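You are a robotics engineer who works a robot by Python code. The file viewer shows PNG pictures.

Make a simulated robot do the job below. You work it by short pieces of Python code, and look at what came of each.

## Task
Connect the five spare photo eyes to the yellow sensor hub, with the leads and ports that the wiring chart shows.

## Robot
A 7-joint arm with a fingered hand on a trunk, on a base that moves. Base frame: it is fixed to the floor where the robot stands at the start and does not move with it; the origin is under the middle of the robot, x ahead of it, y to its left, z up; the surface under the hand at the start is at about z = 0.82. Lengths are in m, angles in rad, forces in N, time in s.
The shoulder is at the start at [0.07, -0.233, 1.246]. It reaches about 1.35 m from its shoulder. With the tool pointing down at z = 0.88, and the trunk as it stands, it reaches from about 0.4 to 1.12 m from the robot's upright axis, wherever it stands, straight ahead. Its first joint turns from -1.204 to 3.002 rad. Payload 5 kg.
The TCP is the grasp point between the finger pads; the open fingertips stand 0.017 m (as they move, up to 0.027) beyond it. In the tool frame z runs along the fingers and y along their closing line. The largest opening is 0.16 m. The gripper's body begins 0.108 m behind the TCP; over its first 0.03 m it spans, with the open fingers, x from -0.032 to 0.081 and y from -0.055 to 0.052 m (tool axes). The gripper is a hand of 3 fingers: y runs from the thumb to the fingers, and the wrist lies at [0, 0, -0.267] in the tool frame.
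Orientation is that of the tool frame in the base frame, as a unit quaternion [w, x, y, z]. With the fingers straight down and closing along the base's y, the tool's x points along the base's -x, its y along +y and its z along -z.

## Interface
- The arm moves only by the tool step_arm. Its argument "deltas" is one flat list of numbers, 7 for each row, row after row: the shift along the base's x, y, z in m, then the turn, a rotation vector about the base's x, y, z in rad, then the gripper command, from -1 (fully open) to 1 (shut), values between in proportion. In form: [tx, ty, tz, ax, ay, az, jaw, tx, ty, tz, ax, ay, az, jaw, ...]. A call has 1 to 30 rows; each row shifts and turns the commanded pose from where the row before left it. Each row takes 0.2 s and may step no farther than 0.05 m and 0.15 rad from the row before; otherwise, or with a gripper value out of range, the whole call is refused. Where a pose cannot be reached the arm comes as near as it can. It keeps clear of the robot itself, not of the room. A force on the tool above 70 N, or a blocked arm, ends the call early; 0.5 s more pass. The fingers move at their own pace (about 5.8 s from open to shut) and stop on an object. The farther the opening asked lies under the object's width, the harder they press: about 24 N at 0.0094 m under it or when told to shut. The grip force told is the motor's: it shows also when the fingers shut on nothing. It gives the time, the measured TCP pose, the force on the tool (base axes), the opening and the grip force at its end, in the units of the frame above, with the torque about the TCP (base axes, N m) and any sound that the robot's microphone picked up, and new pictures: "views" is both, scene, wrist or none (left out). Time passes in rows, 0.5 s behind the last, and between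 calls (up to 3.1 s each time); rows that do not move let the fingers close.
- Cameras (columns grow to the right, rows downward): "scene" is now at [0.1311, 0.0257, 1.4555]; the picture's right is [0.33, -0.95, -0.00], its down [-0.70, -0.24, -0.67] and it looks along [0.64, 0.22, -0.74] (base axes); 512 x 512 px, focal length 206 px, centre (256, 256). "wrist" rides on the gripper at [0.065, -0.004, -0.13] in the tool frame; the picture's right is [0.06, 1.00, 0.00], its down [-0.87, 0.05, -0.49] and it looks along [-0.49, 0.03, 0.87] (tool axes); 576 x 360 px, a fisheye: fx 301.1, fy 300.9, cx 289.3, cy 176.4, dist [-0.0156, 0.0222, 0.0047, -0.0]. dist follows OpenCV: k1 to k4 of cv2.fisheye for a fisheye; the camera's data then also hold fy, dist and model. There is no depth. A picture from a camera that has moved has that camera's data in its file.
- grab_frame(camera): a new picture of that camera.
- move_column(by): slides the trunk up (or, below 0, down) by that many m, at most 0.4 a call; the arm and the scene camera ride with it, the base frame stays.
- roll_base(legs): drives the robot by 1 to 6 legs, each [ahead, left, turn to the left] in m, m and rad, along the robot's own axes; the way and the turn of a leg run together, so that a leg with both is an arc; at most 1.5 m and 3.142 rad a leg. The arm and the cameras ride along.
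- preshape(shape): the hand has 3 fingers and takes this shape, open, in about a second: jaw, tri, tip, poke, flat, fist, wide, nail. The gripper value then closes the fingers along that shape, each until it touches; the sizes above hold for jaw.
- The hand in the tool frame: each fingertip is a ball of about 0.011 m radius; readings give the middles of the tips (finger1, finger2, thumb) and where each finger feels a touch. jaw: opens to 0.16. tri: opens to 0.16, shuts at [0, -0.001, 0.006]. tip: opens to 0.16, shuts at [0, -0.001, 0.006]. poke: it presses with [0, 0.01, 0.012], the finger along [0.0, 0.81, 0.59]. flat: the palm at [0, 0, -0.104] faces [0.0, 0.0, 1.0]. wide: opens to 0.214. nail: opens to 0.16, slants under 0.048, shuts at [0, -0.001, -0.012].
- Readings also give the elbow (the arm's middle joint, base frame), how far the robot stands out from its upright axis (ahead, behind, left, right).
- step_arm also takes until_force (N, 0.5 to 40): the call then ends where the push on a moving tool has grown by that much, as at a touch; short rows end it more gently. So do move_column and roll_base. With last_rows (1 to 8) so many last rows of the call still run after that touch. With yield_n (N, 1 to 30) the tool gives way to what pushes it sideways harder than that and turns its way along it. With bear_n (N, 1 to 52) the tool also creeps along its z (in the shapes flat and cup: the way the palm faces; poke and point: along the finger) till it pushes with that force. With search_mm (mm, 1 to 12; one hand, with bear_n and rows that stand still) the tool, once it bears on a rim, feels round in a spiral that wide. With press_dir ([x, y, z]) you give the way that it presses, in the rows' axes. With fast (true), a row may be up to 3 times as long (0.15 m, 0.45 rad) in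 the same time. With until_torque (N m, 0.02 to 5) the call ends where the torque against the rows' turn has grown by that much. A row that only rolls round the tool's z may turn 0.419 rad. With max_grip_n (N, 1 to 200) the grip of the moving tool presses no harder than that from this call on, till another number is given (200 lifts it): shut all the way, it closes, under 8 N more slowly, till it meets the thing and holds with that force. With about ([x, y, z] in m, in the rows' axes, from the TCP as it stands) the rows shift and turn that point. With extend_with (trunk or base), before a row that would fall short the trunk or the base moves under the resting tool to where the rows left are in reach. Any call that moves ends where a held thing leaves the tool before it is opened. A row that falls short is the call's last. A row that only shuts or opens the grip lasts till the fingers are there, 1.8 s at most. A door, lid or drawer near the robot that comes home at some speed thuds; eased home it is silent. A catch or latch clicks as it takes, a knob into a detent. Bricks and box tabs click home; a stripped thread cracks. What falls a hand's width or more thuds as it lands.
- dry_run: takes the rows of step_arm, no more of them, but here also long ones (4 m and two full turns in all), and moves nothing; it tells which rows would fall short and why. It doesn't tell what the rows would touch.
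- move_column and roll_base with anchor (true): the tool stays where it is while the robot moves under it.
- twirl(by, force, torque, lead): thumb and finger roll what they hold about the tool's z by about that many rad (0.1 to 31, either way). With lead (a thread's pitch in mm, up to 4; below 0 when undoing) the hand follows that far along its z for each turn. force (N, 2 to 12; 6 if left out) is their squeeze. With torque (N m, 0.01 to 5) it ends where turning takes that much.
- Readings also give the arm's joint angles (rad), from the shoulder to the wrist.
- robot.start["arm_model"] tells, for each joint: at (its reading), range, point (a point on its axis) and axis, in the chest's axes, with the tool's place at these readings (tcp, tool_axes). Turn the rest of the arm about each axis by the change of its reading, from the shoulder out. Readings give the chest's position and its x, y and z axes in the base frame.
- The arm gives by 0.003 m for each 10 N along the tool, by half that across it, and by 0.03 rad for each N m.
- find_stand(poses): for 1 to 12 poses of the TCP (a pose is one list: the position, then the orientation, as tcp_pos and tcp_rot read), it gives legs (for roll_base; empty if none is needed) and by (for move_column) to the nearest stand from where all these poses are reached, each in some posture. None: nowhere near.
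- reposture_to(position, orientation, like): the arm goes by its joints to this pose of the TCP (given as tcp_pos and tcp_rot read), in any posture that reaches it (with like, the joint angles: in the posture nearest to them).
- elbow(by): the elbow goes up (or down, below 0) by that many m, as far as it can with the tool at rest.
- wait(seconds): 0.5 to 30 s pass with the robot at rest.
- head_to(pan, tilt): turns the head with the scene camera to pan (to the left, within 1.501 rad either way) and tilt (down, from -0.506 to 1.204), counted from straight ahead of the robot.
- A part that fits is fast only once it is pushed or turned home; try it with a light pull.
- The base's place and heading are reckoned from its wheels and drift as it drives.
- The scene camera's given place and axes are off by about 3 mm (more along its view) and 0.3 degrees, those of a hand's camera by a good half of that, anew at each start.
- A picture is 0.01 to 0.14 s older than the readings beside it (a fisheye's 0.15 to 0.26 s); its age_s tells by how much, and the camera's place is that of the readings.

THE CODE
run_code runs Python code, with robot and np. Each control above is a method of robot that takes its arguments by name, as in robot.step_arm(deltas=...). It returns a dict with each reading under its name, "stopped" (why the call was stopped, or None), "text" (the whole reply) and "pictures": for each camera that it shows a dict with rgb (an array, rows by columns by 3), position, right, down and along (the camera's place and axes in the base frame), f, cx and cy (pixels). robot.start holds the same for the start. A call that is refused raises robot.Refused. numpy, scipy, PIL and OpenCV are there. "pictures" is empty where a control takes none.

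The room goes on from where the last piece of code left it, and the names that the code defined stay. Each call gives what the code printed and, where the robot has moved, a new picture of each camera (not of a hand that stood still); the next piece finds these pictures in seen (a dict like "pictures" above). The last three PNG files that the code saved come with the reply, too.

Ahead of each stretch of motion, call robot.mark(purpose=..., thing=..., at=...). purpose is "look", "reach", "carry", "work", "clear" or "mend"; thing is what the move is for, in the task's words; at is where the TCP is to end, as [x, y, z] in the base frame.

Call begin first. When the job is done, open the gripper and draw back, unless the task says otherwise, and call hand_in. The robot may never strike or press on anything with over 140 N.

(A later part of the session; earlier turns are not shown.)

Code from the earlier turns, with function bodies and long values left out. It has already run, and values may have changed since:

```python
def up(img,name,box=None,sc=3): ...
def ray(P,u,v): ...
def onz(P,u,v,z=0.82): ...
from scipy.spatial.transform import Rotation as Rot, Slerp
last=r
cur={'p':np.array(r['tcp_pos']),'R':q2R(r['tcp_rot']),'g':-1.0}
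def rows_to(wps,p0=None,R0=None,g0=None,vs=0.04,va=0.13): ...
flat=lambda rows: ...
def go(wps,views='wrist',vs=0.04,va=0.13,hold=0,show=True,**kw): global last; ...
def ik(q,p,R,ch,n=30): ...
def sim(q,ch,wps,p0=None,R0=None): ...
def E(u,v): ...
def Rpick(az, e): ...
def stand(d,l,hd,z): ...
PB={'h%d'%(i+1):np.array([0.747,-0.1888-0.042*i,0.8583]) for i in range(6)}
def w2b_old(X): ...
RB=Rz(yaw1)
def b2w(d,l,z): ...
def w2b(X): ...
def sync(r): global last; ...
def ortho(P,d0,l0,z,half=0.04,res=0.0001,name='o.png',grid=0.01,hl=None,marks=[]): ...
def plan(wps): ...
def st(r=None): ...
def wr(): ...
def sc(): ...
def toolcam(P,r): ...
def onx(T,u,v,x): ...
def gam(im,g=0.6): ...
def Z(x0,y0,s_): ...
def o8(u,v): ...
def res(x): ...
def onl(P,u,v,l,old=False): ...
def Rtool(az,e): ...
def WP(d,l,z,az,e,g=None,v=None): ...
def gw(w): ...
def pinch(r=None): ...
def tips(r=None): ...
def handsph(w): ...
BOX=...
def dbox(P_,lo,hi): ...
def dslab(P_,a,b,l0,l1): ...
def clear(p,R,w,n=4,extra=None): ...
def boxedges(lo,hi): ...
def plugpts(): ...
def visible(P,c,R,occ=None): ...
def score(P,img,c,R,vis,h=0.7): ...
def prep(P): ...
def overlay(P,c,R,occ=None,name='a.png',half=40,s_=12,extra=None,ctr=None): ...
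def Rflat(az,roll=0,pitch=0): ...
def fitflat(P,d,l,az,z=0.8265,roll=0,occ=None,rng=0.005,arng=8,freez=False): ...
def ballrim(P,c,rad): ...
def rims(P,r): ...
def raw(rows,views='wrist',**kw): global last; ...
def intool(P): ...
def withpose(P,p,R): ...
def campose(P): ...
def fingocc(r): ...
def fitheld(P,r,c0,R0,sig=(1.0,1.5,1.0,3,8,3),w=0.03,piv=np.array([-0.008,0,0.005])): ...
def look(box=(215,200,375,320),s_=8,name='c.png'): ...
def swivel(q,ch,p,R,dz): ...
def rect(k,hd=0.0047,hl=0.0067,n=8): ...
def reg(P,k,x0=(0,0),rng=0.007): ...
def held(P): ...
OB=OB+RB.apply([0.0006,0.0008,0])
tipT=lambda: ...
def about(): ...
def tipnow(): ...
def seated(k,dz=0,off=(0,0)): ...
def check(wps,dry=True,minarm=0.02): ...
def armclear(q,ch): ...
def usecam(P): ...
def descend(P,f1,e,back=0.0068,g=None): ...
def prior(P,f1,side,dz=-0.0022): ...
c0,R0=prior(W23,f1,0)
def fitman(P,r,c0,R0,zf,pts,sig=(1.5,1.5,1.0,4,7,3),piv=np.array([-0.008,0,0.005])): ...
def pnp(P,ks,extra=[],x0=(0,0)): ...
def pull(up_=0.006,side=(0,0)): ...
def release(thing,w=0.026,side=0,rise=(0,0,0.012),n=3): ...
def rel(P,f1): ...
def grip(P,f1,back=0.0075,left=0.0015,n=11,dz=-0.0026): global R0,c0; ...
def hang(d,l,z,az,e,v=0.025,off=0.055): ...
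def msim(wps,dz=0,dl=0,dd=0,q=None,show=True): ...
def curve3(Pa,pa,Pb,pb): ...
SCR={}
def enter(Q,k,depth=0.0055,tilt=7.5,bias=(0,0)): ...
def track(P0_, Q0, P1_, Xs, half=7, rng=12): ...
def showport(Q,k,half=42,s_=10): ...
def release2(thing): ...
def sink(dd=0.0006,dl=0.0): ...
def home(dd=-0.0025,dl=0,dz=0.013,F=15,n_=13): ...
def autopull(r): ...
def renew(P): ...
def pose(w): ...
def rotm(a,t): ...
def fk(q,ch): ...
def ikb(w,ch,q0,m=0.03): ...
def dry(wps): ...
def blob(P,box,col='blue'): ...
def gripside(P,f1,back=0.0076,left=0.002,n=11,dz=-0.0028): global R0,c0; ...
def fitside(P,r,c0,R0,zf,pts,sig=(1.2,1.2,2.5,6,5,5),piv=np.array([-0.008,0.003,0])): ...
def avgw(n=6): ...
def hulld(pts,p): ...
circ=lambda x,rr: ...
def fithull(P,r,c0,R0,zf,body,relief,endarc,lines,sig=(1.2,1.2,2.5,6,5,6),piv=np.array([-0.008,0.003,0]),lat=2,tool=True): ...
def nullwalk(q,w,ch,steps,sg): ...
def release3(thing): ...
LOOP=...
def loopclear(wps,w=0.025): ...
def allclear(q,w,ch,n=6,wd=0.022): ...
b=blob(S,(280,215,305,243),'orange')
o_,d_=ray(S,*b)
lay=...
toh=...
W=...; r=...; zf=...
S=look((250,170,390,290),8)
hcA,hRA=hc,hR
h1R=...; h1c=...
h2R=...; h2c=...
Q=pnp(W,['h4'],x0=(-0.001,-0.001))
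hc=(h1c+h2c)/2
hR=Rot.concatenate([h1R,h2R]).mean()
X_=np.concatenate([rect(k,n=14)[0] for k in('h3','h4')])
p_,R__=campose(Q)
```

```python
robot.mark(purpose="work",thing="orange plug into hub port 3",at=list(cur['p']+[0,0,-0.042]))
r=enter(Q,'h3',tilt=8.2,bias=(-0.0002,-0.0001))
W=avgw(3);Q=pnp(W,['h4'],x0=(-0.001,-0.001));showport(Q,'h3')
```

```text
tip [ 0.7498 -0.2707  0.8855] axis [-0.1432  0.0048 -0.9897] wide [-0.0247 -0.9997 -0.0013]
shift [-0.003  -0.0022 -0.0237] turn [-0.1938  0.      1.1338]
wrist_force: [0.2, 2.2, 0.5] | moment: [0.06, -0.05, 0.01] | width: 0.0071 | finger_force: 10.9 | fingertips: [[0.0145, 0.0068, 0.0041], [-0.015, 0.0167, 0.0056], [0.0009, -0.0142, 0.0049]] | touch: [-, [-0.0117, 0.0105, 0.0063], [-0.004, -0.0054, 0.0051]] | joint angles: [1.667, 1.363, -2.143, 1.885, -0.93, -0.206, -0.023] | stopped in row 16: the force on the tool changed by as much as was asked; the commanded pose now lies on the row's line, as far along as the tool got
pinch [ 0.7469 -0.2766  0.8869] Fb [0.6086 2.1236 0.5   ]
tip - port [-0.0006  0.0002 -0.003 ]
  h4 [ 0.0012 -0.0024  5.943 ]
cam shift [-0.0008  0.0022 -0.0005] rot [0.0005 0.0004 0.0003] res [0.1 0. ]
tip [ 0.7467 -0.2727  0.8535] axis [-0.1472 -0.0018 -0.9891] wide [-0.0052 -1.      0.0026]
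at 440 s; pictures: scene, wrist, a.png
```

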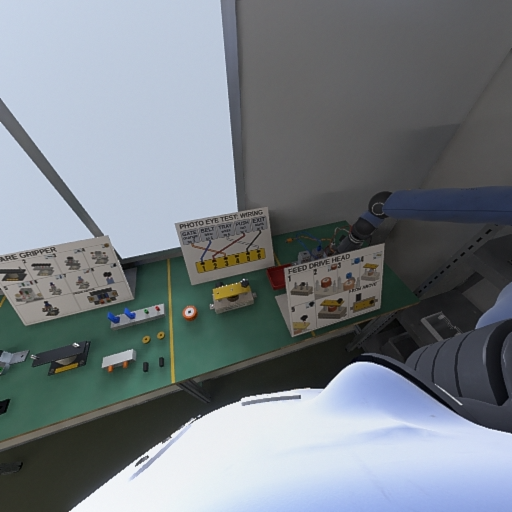

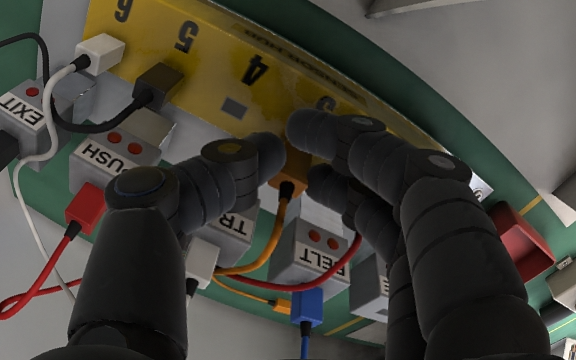

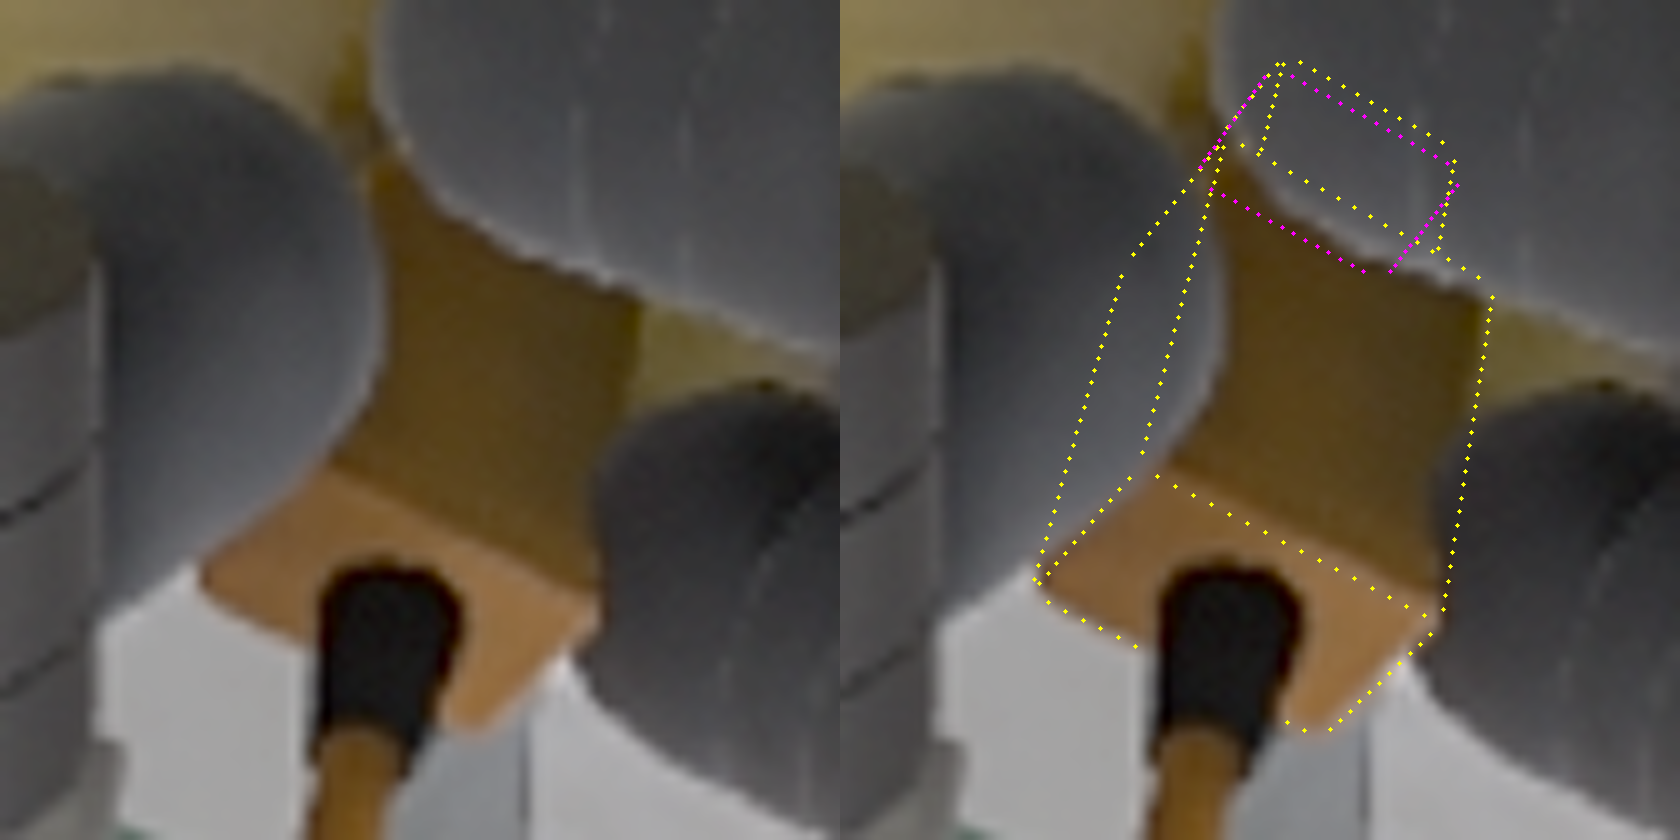

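```python
z0=cur['p'][2]
r=sink(-0.0006,0.0002);print(tipnow()-PB['h3'])
W=avgw(3);Q=pnp(W,['h4'],x0=(0,-0.001));tp,_=held(Q)
if tp[2]<PB['h3'][2]-0.0045:
    r=home(dd=-0.003,dl=0,dz=0.0125,F=12);print(tipnow()-PB['h3'])
    W=avgw(3);Q=pnp(W,['h4'],x0=(0,-0.001))
showport(Q,'h3')
```

```text
wrist_force: [1.5, 0.9, 2.9] | mean force: [0.31, 1.66, 4.58] | moment: [0.04, -0.05, 0.0] | width: 0.0072 | finger_force: 11.3 | fingertips: [[0.0145, 0.0068, 0.0041], [-0.0144, 0.0184, 0.0073], [0.0003, -0.0134, 0.0046]] | touch: [-, [-0.0116, 0.0113, 0.0071], [-0.0042, -0.0054, 0.0053]] | joint angles: [1.663, 1.365, -2.143, 1.885, -0.927, -0.206, -0.024]
pinch [ 0.7458 -0.2777  0.8855] Fb [1.642  0.6031 2.9   ]
sank 0.0014000000000000679
[-0.0016 -0.0009 -0.0044]
  h4 [-0.0004 -0.001   5.8874]
cam shift [0.0003 0.001  0.0002] rot [ 0.0003 -0.0001  0.0002] res [0. 0.]
tip [ 0.7462 -0.2725  0.8517] axis [-0.1462 -0.0027 -0.9893] wide [-0.0062 -1.      0.0037]
wrist_force: [-1.3, -0.3, 2.8] | mean force: [-1.01, -0.29, 14.3] | moment: [0.06, -0.05, 0.02] | width: 0.0093 | finger_force: 12.8 | fingertips: [[0.0152, 0.0058, 0.0027], [-0.0146, 0.0181, 0.0054], [-0.0002, -0.0135, 0.0029]] | touch: [-, [-0.0124, 0.0139, 0.0047], [-0.004, -0.0056, 0.0034]] | joint angles: [1.646, 1.368, -2.14, 1.885, -0.908, -0.209, -0.035] | stopped in row 14: the force on the tool changed by as much as was asked; the commanded pose now lies on the row's line, as far along as the tool got
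pinch [ 0.7433 -0.2769  0.8778] Fb [-1.3332 -0.0512  2.8   ]
[-0.0041  0.0001 -0.0121]
  h4 [-0.0006 -0.0004  5.8332]
cam shift [0.0004 0.0003 0.0003] rot [ 0.0001 -0.0001  0.0001] res [0. 0.]
tip [ 0.7425 -0.2717  0.8456] axis [-0.1426  0.0028 -0.9898] wide [-0.0018 -1.     -0.0025]
at 445 s; pictures: scene, wrist, a.png
```

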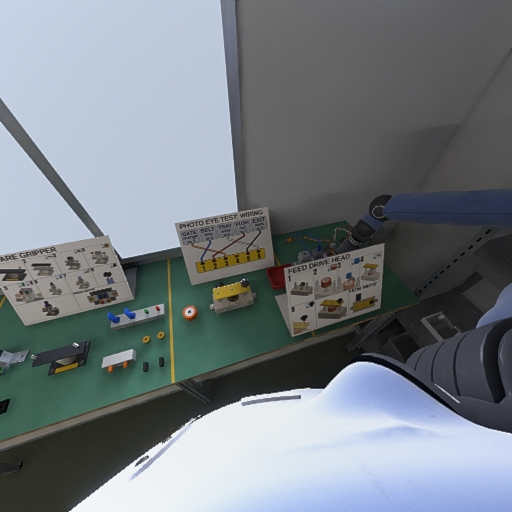

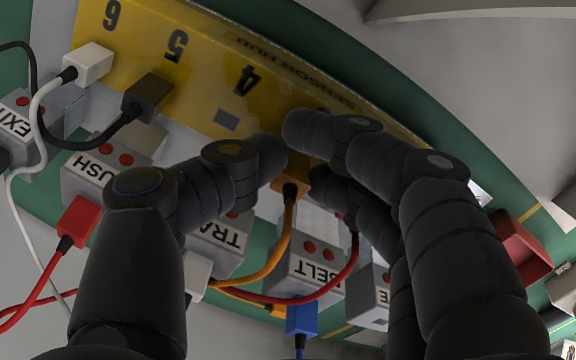

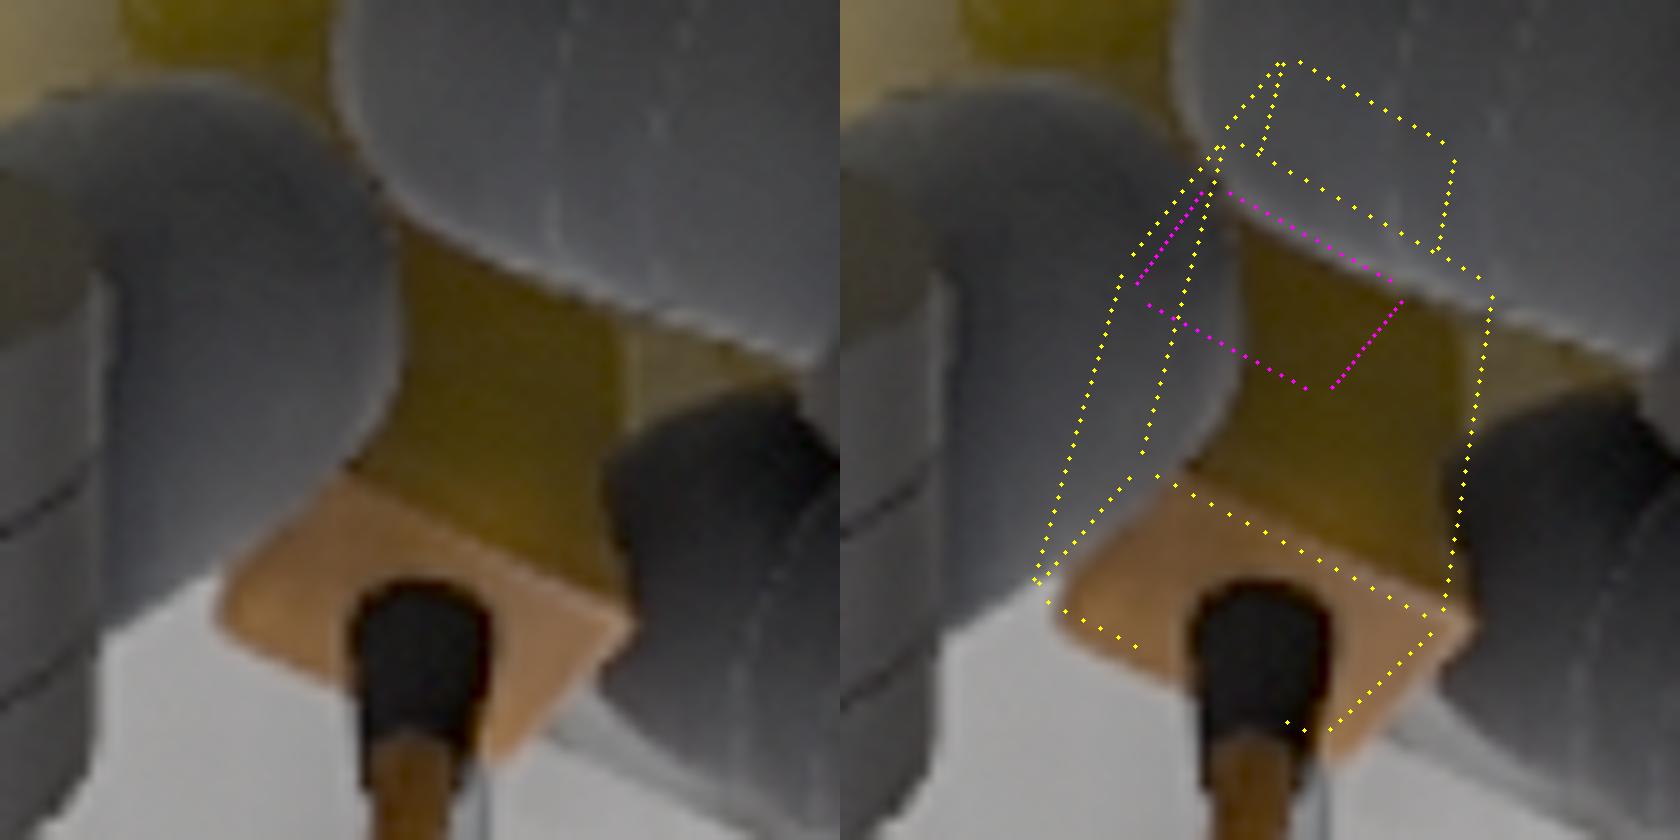

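```python
import inspect
st()
```

```text
bench tcp [ 0.7348 -0.2792  0.8817] elbow [ 0.3299 -0.4596  1.4387] chest z 1.45
at 445 s; pictures: none, as the robot has not moved
```

```python
robot.mark(purpose="work", thing="orange plug in hub port 3", at=list(cur['p']+[0,0,-0.004]))
r=home(dd=0,dl=-0.0006,dz=0.008,F=15,n_=14)
print(r['text']);print(pinch(),tipnow()-PB['h3'])
```

```text
wrist_force: [-1.0, -0.8, 12.0] | mean force: [-1.77, -0.34, 12.74] | moment: [0.18, -0.08, 0.02] | width: 0.0086 | finger_force: 14.0 | fingertips: [[0.0152, 0.0039, 0.0032], [-0.0146, 0.0181, 0.0054], [-0.0002, -0.0135, 0.0029]] | touch: [-, [-0.0131, 0.0125, 0.0057], [-0.0034, -0.0043, 0.0034]] | joint angles: [1.634, 1.365, -2.14, 1.876, -0.892, -0.208, -0.042] | heard: snap
pinch [ 0.7424 -0.2772  0.8753] Fb [-1.1322 -0.5985 12.    ]
t: 447.1
tcp_pos: [0.78, -0.1306, 0.8792]
tcp_rot: [0.099, -0.329, 0.939, -0.003]
wrist_force: [-1.0, -0.8, 12.0]
mean force: [-1.77, -0.34, 12.74]
moment: [0.18, -0.08, 0.02]
width: 0.0086
finger_force: 14.0
shape: tip
fingertips: [[0.0152, 0.0039, 0.0032], [-0.0146, 0.0181, 0.0054], [-0.0002, -0.0135, 0.0029]]
touch: [-, [-0.0131, 0.0125, 0.0057], [-0.0034, -0.0043, 0.0034]]
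joint angles: [1.634, 1.365, -2.14, 1.876, -0.892, -0.208, -0.042]
elbow: [0.4224, -0.3825, 1.4411]
joints allow a turn about the tool's z of: [2.967, -2.967]
trunk travel left (down, up): [-0.84, 0.1]
robot x, y, heading: [0.0577, 0.3372, 0.193]
stands out: [0.657, 0.28, 0.28, 0.871]
chest position: [0.0639, 0.3311, 1.4499]
chest axes: [[0.982, 0.1889, -0.0019], [-0.1889, 0.982, 0.0054], [0.0029, -0.0049, 1.0]]
head pan, tilt: [-0.302, 0.85]
heard: snap
[ 0.7424 -0.2772  0.8753] [-0.0049 -0.     -0.0145]
at 447 s; pictures: scene, wrist
```

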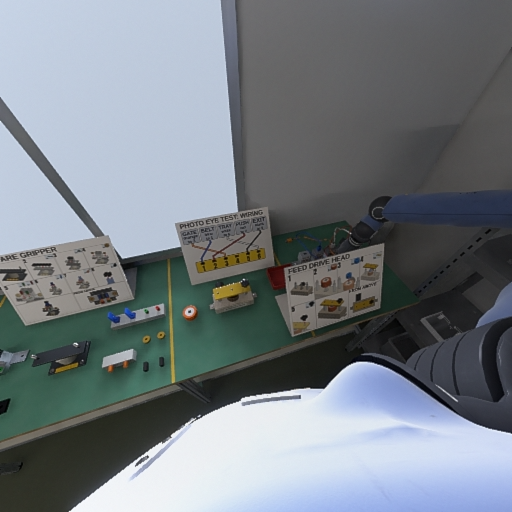

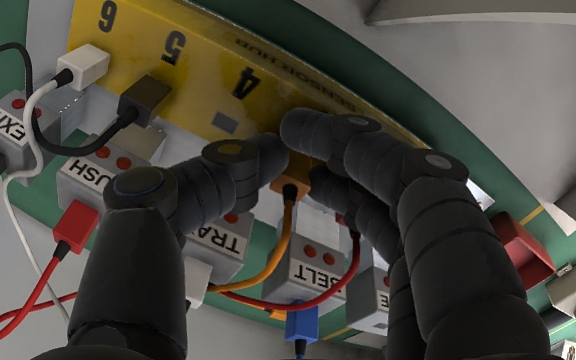

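```python
r=pull(0.0022+12.5/2100,(0.0003,0));print(pinch())
```

```text
wrist_force: [0.0, 0.5, -5.3] | mean force: [0.33, 0.59, -5.37] | moment: [0.0, 0.0, 0.02] | width: 0.008 | finger_force: 14.0 | fingertips: [[0.0152, 0.0039, 0.0032], [-0.0157, 0.0177, 0.0079], [-0.0003, -0.0149, 0.0036]] | touch: [-, [-0.0123, 0.0136, 0.0054], [-0.005, -0.0059, 0.0046]] | joint angles: [1.637, 1.367, -2.135, 1.883, -0.908, -0.213, -0.033]
pinch [ 0.7437 -0.2761  0.8756] Fb [ 0.0937  0.4911 -5.3   ]
[ 0.7437 -0.2761  0.8756]
at 449 s; pictures: scene, wrist
```

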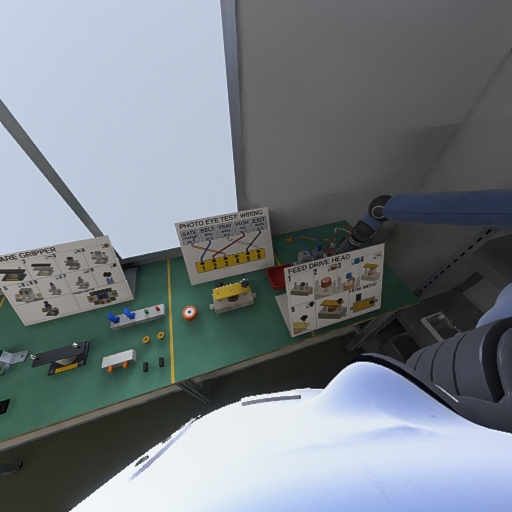

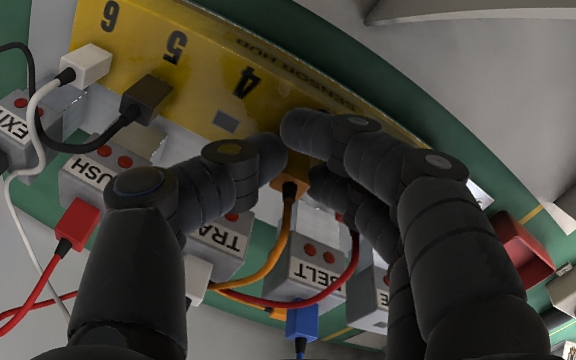

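```python
wps=release3("orange plug in hub port 3")
rows,p,R,g=rows_to(wps,va=0.05);rows[0][2]-=0.0016
r=robot.step_arm(deltas=flat(rows),views='wrist',max_grip_n=11);sync(r);cur['g']=g
print(r['stopped'],r.get('heard'),pinch());st()
print({k:v for k,v in BOX.items() if k.startswith('plug')})
W=wr();up(gam(W['rgb']),'w.png',(0,0,576,360),2.5)
```

```text
clear [(-0.0016, 'plugh2', 20), (-0.0008, 'hub', 10), (0.0101, 'board', 33), (0.0268, 'plugh5', 1), (0.0297, 'plugh1', 21), (0.0312, 'gus2', 33)] ik 0.0 [ 1.81  1.33 -2.05  1.88 -1.25 -0.06  0.09]
None None [ 0.7593 -0.2777  1.    ]
bench tcp [ 0.7511 -0.2796  1.0048] elbow [ 0.3446 -0.456   1.4715] chest z 1.453
{'plugEXIT': ((0.81, -0.453, 0.9), (0.823, -0.435, 0.94)), 'plugh5': ((0.741, -0.366, 0.85), (0.753, -0.348, 0.884)), 'plugh6': ((0.741, -0.408, 0.85), (0.753, -0.39, 0.884)), 'plugTRAY': ((0.81, -0.303, 0.9), (0.823, -0.285, 0.94)), 'plugBELT': ((0.81, -0.228, 0.9), (0.823, -0.21, 0.94)), 'plugh1': ((0.741, -0.198, 0.85), (0.753, -0.18, 0.884)), 'plugh2': ((0.741, -0.24, 0.85), (0.753, -0.222, 0.884)), 'plugPUSH': ((0.81, -0.378, 0.9), (0.823, -0.36, 0.94))}
at 452 s; pictures: scene, wrist, w.png
```

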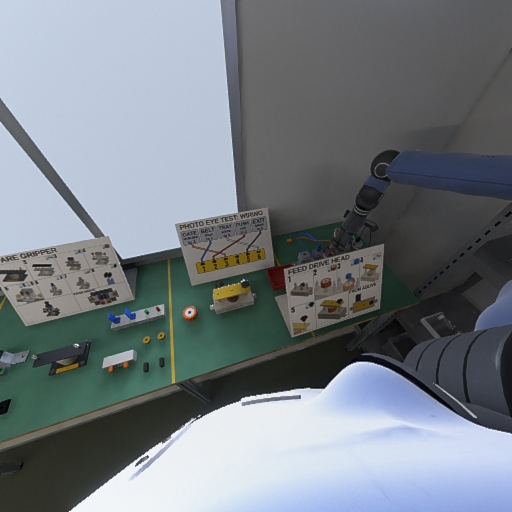

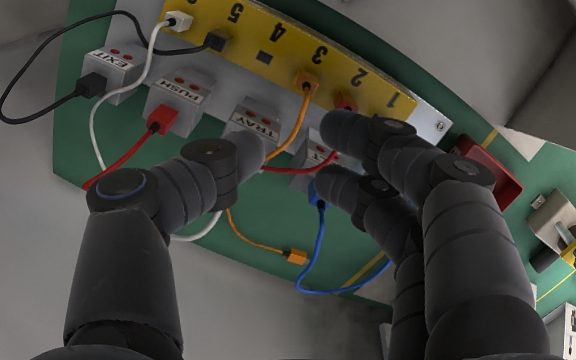

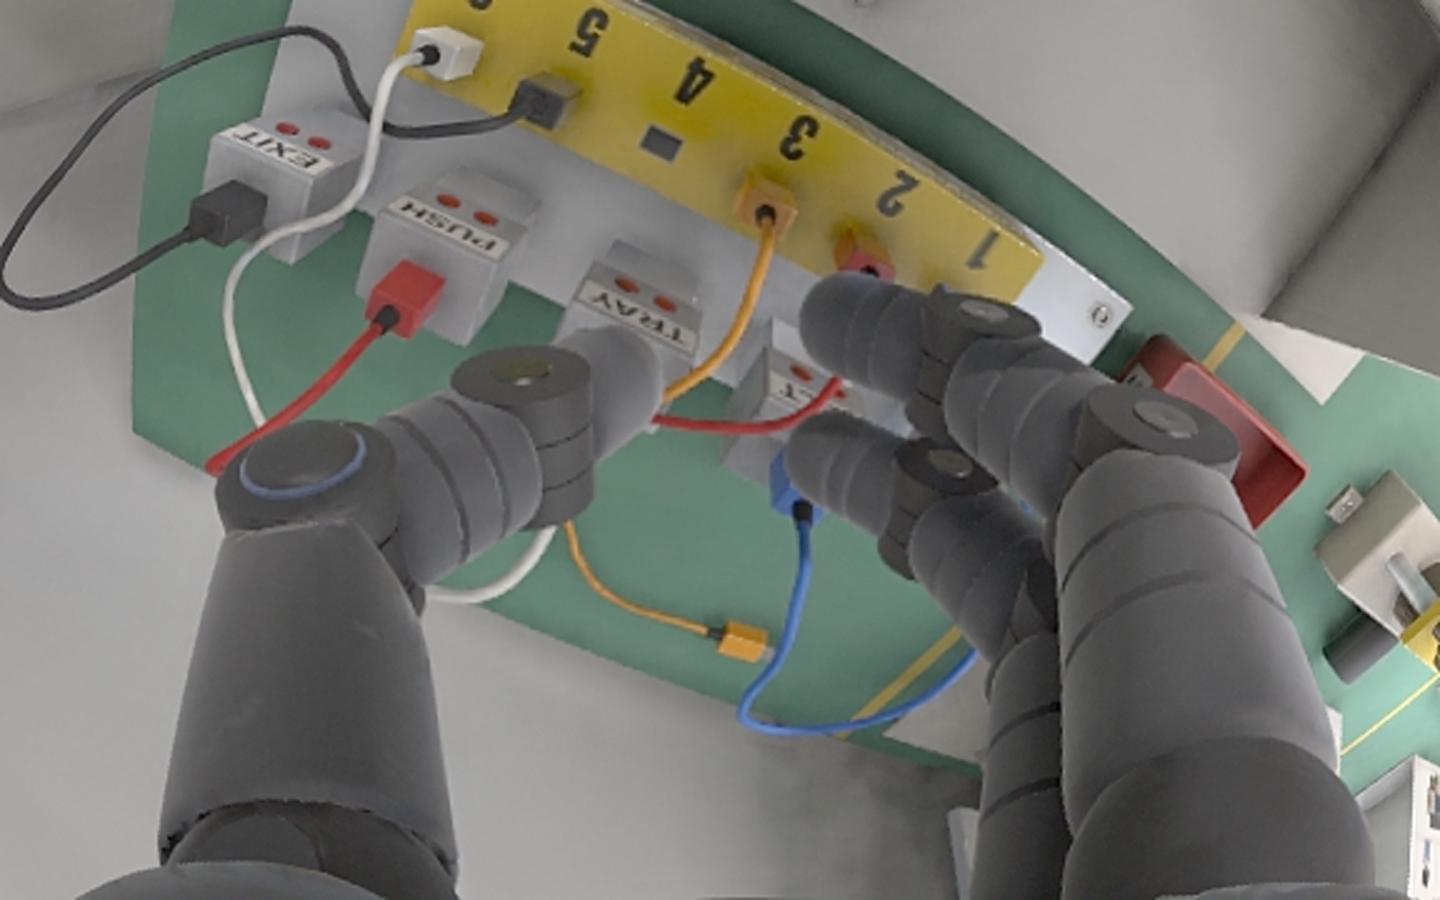

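```python
BOX['plugh3']=((0.741, -0.282, 0.85), (0.753, -0.264, 0.884))
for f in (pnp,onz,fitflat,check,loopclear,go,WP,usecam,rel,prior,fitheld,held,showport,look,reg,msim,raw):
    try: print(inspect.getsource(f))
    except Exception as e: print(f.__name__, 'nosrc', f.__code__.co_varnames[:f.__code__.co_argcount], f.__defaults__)
print(LOOP)
```

```text
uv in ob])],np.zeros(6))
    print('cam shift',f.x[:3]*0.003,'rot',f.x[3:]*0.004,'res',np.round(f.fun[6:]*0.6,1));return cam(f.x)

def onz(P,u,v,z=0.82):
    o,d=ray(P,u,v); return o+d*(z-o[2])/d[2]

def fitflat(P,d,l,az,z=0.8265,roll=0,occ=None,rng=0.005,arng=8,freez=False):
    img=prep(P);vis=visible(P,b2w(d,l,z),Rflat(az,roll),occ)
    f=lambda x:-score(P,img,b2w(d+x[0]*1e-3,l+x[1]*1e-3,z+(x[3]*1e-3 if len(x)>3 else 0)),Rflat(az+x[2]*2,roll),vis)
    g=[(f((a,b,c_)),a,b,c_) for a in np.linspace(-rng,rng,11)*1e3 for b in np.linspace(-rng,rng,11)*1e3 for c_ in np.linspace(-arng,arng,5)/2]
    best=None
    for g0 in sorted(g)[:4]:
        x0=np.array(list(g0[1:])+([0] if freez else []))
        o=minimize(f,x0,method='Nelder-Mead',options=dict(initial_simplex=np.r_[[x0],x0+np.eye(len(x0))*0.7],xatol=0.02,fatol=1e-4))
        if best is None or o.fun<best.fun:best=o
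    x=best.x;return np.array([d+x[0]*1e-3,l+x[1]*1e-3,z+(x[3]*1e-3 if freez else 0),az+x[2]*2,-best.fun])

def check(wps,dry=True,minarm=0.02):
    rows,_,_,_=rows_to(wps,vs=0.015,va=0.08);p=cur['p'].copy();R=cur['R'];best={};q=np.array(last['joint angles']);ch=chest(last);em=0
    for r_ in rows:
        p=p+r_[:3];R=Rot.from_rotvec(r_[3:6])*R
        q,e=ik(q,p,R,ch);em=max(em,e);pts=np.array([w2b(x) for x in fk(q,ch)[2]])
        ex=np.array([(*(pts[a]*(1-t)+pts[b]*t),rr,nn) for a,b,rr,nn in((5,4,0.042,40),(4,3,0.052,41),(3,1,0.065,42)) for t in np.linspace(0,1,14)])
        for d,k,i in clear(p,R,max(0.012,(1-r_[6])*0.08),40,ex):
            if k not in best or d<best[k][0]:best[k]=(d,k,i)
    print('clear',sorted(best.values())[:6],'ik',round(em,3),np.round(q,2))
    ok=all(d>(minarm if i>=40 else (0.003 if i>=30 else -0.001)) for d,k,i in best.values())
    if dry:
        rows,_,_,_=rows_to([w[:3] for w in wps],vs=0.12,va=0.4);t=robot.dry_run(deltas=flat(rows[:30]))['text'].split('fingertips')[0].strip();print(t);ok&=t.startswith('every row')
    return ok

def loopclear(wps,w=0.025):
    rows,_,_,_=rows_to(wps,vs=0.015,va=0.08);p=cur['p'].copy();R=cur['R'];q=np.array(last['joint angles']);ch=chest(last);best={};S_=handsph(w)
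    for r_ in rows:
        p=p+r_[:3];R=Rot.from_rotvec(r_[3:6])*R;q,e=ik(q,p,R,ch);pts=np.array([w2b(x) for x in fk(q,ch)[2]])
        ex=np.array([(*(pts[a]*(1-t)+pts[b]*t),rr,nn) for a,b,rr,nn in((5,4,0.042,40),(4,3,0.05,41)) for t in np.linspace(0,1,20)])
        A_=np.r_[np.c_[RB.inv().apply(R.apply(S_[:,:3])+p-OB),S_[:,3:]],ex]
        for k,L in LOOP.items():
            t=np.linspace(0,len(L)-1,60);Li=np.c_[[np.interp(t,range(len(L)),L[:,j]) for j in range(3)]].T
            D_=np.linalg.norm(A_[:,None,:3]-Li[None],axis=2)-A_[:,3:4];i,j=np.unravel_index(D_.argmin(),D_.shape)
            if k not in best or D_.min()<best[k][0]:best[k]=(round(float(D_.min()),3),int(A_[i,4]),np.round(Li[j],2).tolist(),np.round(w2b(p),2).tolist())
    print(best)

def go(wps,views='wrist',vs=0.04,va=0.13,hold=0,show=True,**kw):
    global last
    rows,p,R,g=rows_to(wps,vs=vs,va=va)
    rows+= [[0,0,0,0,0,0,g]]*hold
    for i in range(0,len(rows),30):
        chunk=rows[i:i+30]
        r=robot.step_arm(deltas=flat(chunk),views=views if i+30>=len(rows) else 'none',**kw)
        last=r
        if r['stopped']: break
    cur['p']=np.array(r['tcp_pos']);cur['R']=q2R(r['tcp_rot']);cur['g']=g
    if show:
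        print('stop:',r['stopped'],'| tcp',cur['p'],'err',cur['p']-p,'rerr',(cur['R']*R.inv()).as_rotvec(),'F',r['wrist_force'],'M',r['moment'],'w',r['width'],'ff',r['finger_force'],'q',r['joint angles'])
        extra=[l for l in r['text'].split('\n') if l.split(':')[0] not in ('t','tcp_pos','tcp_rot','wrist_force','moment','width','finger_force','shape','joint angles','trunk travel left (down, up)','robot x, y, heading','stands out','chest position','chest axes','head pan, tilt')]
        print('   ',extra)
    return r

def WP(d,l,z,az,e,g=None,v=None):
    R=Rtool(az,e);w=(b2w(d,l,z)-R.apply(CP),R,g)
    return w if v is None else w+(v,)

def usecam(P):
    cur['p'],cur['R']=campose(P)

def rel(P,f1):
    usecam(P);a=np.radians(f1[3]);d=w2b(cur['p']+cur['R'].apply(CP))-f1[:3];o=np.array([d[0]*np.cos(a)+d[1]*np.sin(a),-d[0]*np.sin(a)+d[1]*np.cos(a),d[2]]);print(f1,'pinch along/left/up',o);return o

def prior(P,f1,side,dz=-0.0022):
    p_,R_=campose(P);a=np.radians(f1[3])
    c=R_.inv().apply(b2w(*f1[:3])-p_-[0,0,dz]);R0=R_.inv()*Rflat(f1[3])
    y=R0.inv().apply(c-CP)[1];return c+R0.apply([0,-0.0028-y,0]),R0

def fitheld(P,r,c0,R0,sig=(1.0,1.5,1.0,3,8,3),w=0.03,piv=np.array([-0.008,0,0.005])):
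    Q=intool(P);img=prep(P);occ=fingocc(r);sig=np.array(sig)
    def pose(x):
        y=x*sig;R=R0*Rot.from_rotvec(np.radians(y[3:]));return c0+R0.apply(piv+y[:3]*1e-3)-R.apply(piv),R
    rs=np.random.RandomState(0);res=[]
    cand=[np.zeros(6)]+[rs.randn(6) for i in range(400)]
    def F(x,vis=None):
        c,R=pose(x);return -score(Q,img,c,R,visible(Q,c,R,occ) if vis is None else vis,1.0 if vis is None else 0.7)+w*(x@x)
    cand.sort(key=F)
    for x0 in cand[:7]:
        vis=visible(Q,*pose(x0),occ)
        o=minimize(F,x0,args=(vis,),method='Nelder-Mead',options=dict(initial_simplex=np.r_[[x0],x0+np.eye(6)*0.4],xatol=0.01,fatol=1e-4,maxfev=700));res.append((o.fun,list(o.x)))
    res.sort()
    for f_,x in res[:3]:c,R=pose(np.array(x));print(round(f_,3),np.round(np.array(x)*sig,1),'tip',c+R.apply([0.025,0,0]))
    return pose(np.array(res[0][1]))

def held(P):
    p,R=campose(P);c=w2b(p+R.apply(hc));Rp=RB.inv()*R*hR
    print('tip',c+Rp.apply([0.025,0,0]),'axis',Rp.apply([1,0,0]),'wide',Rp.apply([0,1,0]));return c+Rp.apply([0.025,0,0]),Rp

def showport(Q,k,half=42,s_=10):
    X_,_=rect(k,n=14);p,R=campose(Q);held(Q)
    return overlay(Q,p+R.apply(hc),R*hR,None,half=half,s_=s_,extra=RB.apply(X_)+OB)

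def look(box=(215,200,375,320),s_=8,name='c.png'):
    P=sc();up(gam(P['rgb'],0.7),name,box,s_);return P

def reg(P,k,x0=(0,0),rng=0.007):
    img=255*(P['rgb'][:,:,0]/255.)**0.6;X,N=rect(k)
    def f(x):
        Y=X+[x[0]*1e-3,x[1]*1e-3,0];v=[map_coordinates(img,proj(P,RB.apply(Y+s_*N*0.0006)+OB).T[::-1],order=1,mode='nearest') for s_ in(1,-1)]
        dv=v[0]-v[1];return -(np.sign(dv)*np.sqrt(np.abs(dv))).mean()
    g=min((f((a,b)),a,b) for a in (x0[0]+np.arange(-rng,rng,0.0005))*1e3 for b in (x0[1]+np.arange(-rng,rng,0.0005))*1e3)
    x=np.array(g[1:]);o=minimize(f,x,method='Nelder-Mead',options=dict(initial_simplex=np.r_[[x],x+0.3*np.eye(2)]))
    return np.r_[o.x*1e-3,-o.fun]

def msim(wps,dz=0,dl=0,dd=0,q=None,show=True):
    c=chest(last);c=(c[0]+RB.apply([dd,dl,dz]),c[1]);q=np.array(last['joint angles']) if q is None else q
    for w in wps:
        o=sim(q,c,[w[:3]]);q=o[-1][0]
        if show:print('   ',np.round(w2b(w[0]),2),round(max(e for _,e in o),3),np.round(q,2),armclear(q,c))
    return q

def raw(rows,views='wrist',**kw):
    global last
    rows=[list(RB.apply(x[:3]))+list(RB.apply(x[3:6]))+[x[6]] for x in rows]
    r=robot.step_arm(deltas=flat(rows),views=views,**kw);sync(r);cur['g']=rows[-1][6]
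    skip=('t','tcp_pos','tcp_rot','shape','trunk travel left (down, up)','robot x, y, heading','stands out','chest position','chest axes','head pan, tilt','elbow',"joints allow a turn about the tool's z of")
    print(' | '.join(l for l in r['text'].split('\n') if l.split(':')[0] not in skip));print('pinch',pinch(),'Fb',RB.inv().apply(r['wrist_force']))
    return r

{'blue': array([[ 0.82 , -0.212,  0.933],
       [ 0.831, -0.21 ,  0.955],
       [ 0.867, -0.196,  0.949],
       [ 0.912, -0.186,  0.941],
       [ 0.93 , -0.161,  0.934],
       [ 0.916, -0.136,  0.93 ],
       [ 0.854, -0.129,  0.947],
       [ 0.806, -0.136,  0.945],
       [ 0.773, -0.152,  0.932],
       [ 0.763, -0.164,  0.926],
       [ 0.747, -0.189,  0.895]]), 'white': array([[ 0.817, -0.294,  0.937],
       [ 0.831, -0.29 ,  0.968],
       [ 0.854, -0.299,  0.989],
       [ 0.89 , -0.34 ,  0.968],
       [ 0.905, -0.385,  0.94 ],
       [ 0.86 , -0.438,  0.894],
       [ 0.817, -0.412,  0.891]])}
at 452 s; pictures: none, as the robot has not moved
```

```python
print(SCR)
up(gam(W['rgb']),'w.png',(420,106,460,146),20)
up(gam(W['rgb']),'w2.png',(270,235,330,280),20)
```

```text
{'FL': array([ 0.7191, -0.1059,  0.8219]), 'FR': array([ 0.7176, -0.4823,  0.8232])}
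at 452 s; pictures: w.png, w2.png
```

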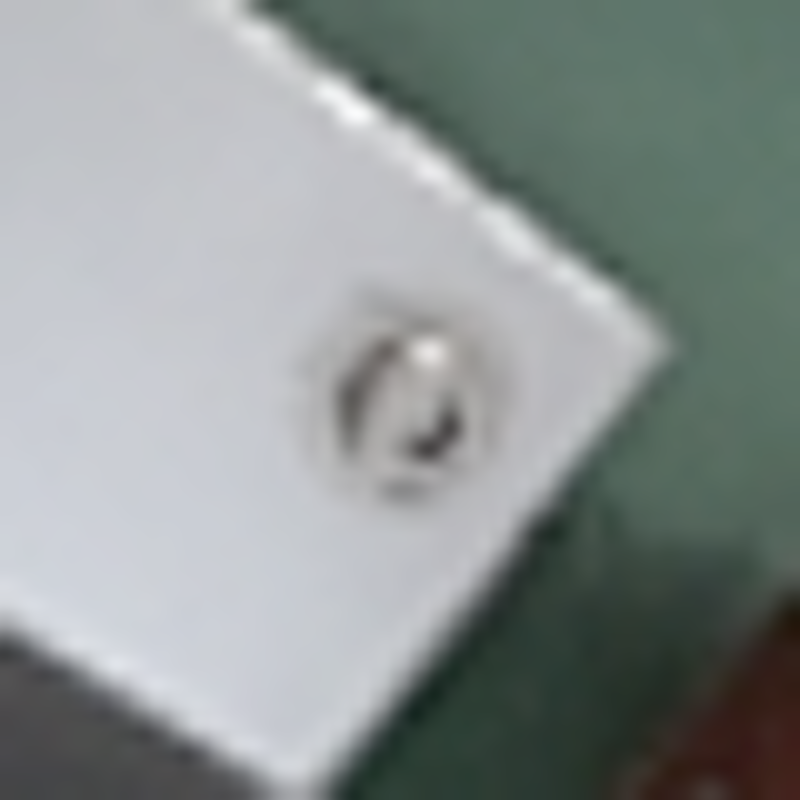

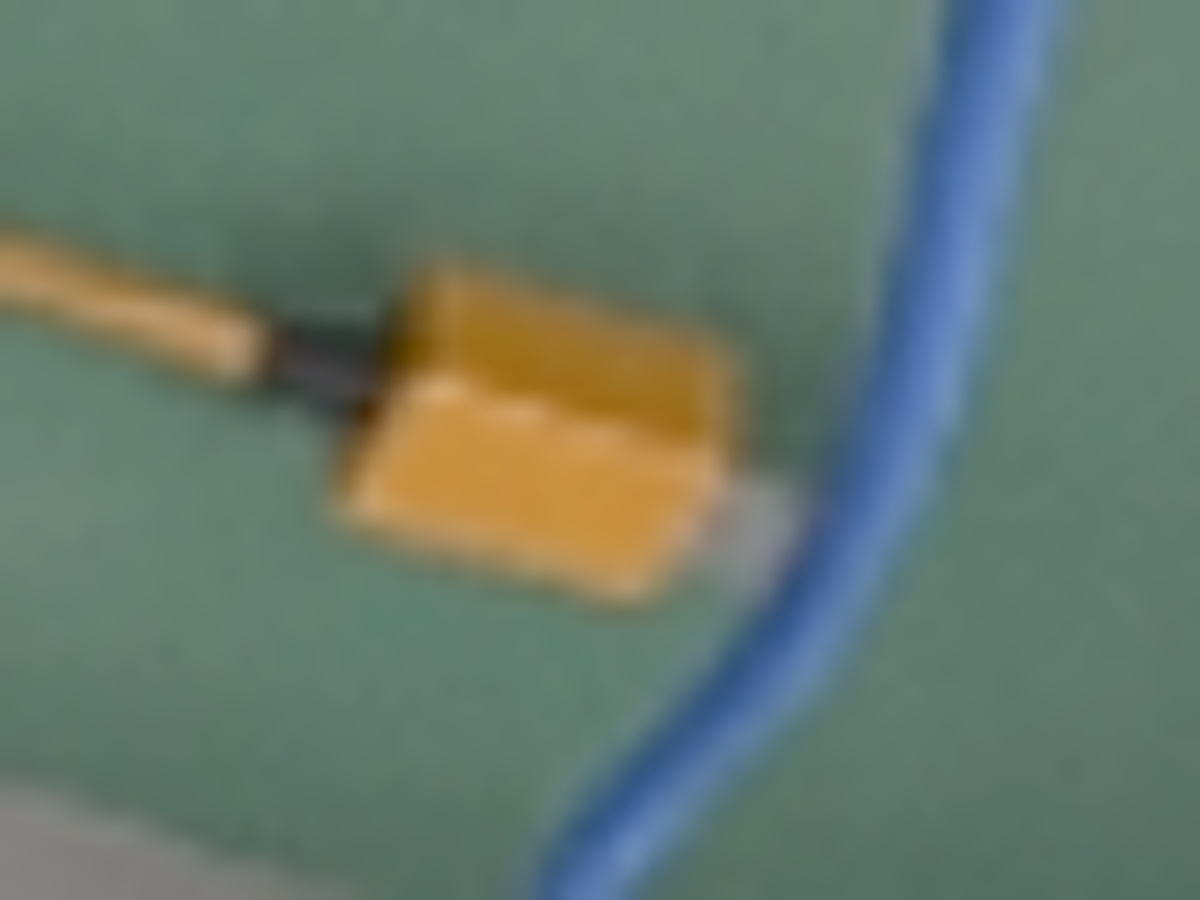

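```python
Q=pnp(W,['h4'],extra=[(SCR['FL'],np.array([420+408/20-0.5,106+400/20-0.5]))])
for u,v in((440,385),(725,460),(640,595),(345,510)):
    print(w2b(onz(Q,270+u/20-.5,235+v/20-.5,0.831)))
c=w2b(onz(Q,270+540/20-.5,235+488/20-.5,0.831))
f0=fitflat(Q,c[0],c[1],85,z=0.8255,rng=0.003,arng=16);print(f0)
for u,v in ((707,630),(650,617),(600,590),(575,550),(568,522)):print(w2b(onz(Q,u/2.5,v/2.5,0.823)))
print(BOX)
P=look((250,170,390,290),8)
```

```text
h4 [-0.0007 -0.001   6.867 ]
cam shift [ 0.0013  0.001  -0.0027] rot [-0.0002 -0.0008 -0.0017] res [ 0.2 -0.1 -0.3  0.1]
[ 0.9839 -0.1584  0.831 ]
[ 0.9805 -0.136   0.831 ]
[ 0.9977 -0.1334  0.831 ]
[ 1.0003 -0.1575  0.831 ]
[ 0.9904 -0.1469  0.8255 95.9056  6.2414]
[ 0.9953 -0.1674  0.823 ]
[ 1.0031 -0.2018  0.823 ]
[ 0.9979 -0.2366  0.823 ]
[ 0.976 -0.261  0.823]
[ 0.9586 -0.2719  0.823 ]
{'table': ((0.46, -0.56, 0.7), (1.06, 1.8, 0.82)), 'wall': ((1.08, -2, 0), (1.3, 3, 3)), 'hub': ((0.708, -0.424, 0.82), (0.765, -0.164, 0.8583)), 'tray': ((0.705, -0.072, 0.82), (0.822, 0.06, 0.855)), 'rack': ((-0.6, -1.05, 0), (0.54, -0.62, 1.61)), 'fhead': ((0.668, 0.138, 0.82), (0.745, 0.353, 0.86)), 'motor': ((0.745, 0.272, 0.82), (0.812, 0.313, 0.872)), 'GATE': ((0.797, np.float64(-0.1672), 0.82), (0.833, np.float64(-0.1202), 0.902)), 'BELT': ((0.797, np.float64(-0.2422), 0.82), (0.833, np.float64(-0.1952), 0.902)), 'TRAY': ((0.796, np.float64(-0.3177), 0.82), (0.835, np.float64(-0.26969999999999994), 0.9028)), 'PUSH': ((0.796, np.float64(-0.3927), 0.82), (0.835, np.float64(-0.34469999999999995), 0.9028)), 'EXIT': ((0.796, np.float64(-0.4677), 0.82), (0.835, np.float64(-0.41969999999999996), 0.9028)), 'plugEXIT': ((0.81, -0.453, 0.9), (0.823, -0.435, 0.94)), 'plugh5': ((0.741, -0.366, 0.85), (0.753, -0.348, 0.884)), 'winframe': ((1.06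, 0.02, 0.85), (1.2, 1.8, 3)), 'plugh6': ((0.741, -0.408, 0.85), (0.753, -0.39, 0.884)), 'plugTRAY': ((0.81, -0.303, 0.9), (0.823, -0.285, 0.94)), 'fhead2': ((0.684, 0.172, 0.82), (0.738, 0.325, 0.925)), 'wheel': ((0.67, 0.405, 0.82), (0.73, 0.466, 0.857)), 'blk1': ((0.5265, 0.549, 0.82), (0.557, 0.615, 0.842)), 'ring': ((0.626, 0.54, 0.82), (0.655, 0.625, 0.84)), 'holder': ((0.724, 0.541, 0.82), (0.775, 0.75, 0.85)), 'plugBELT': ((0.81, -0.228, 0.9), (0.823, -0.21, 0.94)), 'plugh1': ((0.741, -0.198, 0.85), (0.753, -0.18, 0.884)), 'plugh2': ((0.741, -0.24, 0.85), (0.753, -0.222, 0.884)), 'plugPUSH': ((0.81, -0.378, 0.9), (0.823, -0.36, 0.94)), 'knob': ((0.693, 0.172, 0.82), (0.729, 0.209, 0.948)), 'holder2': ((0.735, 0.553, 0.82), (0.765, 0.75, 0.89)), 'plugh3': ((0.741, -0.282, 0.85), (0.753, -0.264, 0.884))}
at 452 s; pictures: c.png
```

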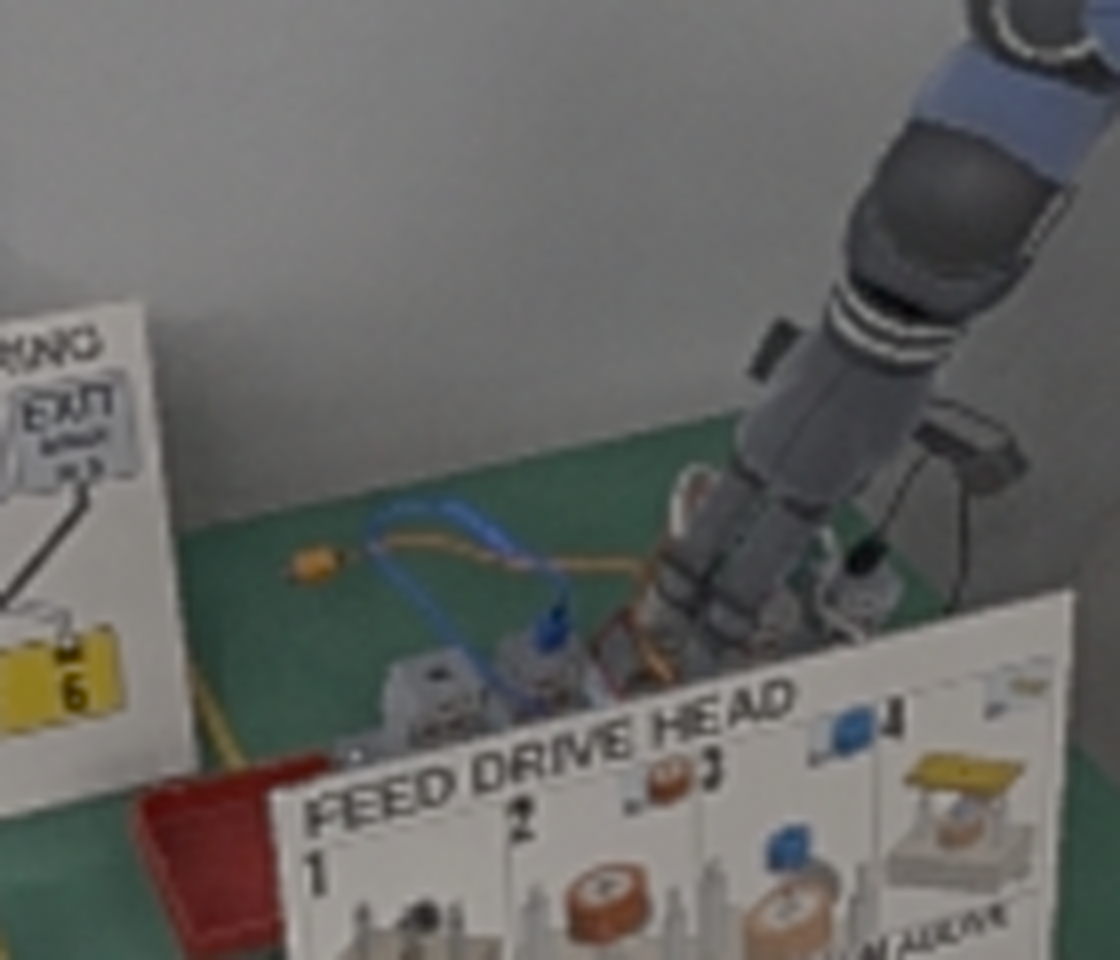

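```python
az=f0[3]-1;a=np.radians(az);d_=f0[0]-0.007*np.cos(a);l_=f0[1]-0.007*np.sin(a)
app=[WP(0.80,-0.235,1.04,168,92,gw(0.024)),WP(0.87,-0.19,1.035,130,72),WP(0.945,-0.165,0.99,99,44),WP(d_-0.004,l_-0.003,0.93,az-1,31),WP(d_-0.002,l_,0.885,az,29,None,0.02)]
print(check(app+[WP(d_,l_,0.835,az,29)]));loopclear(app+[WP(d_,l_,0.835,az,29)]);msim(app+[WP(d_,l_,0.835,az,29)])
```

```text
clear [(0.0015, 'table', 0), (0.0141, 'wall', 41), (0.0602, 'board', 33), (0.0679, 'plugTRAY', 0), (0.0712, 'plugBELT', 20), (0.0897, 'BELT', 1)] ik 0.0 [ 1.16  0.5  -2.2   0.21 -0.74  1.71  1.34]
every row is in reach
False
{'blue': (0.013, 0, [0.93, -0.16, 0.93], [0.98, -0.16, 0.95]), 'white': (0.061, 0, [0.83, -0.29, 0.97], [0.77, -0.26, 1.02])}
    [ 0.79 -0.23  1.05] 0.0 [ 1.79  1.21 -1.96  1.83 -1.35  0.    0.42] [0.222 0.248 0.117]
    [ 0.87 -0.19  1.04] 0.0 [ 1.69  0.98 -1.91  1.41 -1.44  0.4   0.89] [0.302 0.106 0.183]
    [ 0.94 -0.16  1.  ] 0.0 [ 1.45  0.87 -1.77  0.94 -1.36  0.9   1.07] [0.221 0.049 0.224]
    [ 0.99 -0.16  0.94] 0.0 [ 1.36  0.63 -2.13  0.5  -1.22  1.51  0.98] [0.169 0.013 0.339]
    [ 0.99 -0.16  0.89] 0.0 [ 1.27  0.56 -2.21  0.37 -0.99  1.65  1.13] [0.126 0.021 0.37 ]
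    [ 0.99 -0.16  0.84] 0.0 [ 1.16  0.5  -2.2   0.19 -0.74  1.72  1.33] [0.071 0.029 0.402]
at 452 s; pictures: scene, wrist
```

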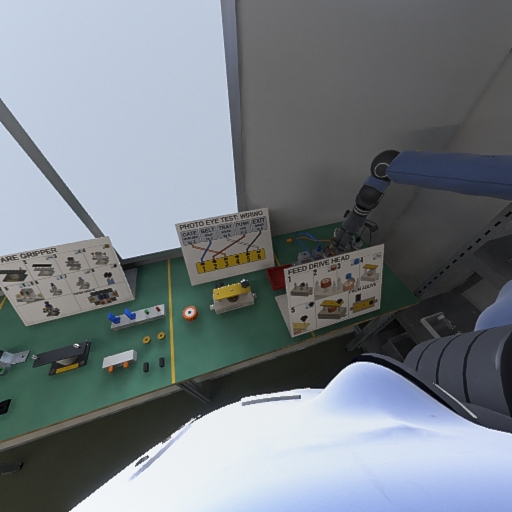

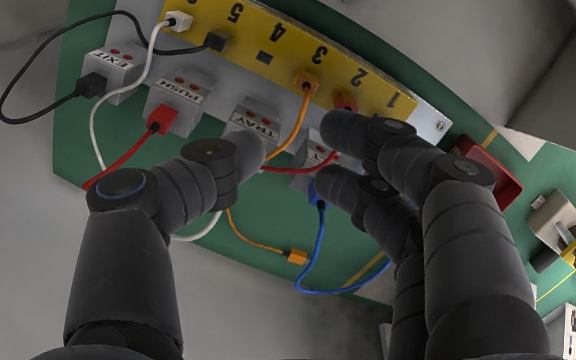

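```python
app=[WP(0.80,-0.235,1.04,168,92,gw(0.024)),WP(0.87,-0.19,1.035,128,72),WP(0.945,-0.165,0.99,95,44),WP(d_-0.004,l_-0.003,0.93,91,31),WP(d_-0.002,l_,0.885,92.5,29,None,0.02)]
e_=[WP(d_,l_,0.835,94,29)]
print(check(app+e_));loopclear(app+e_);msim(app+e_)
```

```text
clear [(0.0015, 'table', 0), (0.0164, 'wall', 21), (0.0602, 'board', 33), (0.0679, 'plugTRAY', 0), (0.0712, 'plugBELT', 20), (0.087, 'BELT', 1)] ik 0.0 [ 1.18  0.53 -2.16  0.27 -0.75  1.66  1.33]
every row is in reach
True
{'blue': (0.012, 0, [0.93, -0.16, 0.93], [0.98, -0.16, 0.95]), 'white': (0.06, 30, [0.89, -0.34, 0.97], [0.99, -0.16, 0.91])}
    [ 0.79 -0.23  1.05] 0.0 [ 1.79  1.21 -1.96  1.83 -1.35  0.    0.42] [0.222 0.248 0.117]
    [ 0.87 -0.19  1.04] 0.0 [ 1.69  0.99 -1.9   1.42 -1.43  0.4   0.92] [0.301 0.109 0.181]
    [ 0.94 -0.16  1.  ] 0.0 [ 1.42  0.93 -1.72  1.03 -1.27  0.86  1.21] [0.213 0.071 0.202]
    [ 0.99 -0.16  0.94] 0.0 [ 1.33  0.71 -1.93  0.6  -1.21  1.33  1.07] [0.162 0.03  0.299]
    [ 0.99 -0.15  0.89] 0.0 [ 1.28  0.62 -2.09  0.45 -1.02  1.53  1.15] [0.129 0.03  0.343]
    [ 0.99 -0.16  0.84] 0.0 [ 1.18  0.53 -2.17  0.26 -0.76  1.66  1.33] [0.08  0.032 0.387]
at 452 s; pictures: scene, wrist
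```

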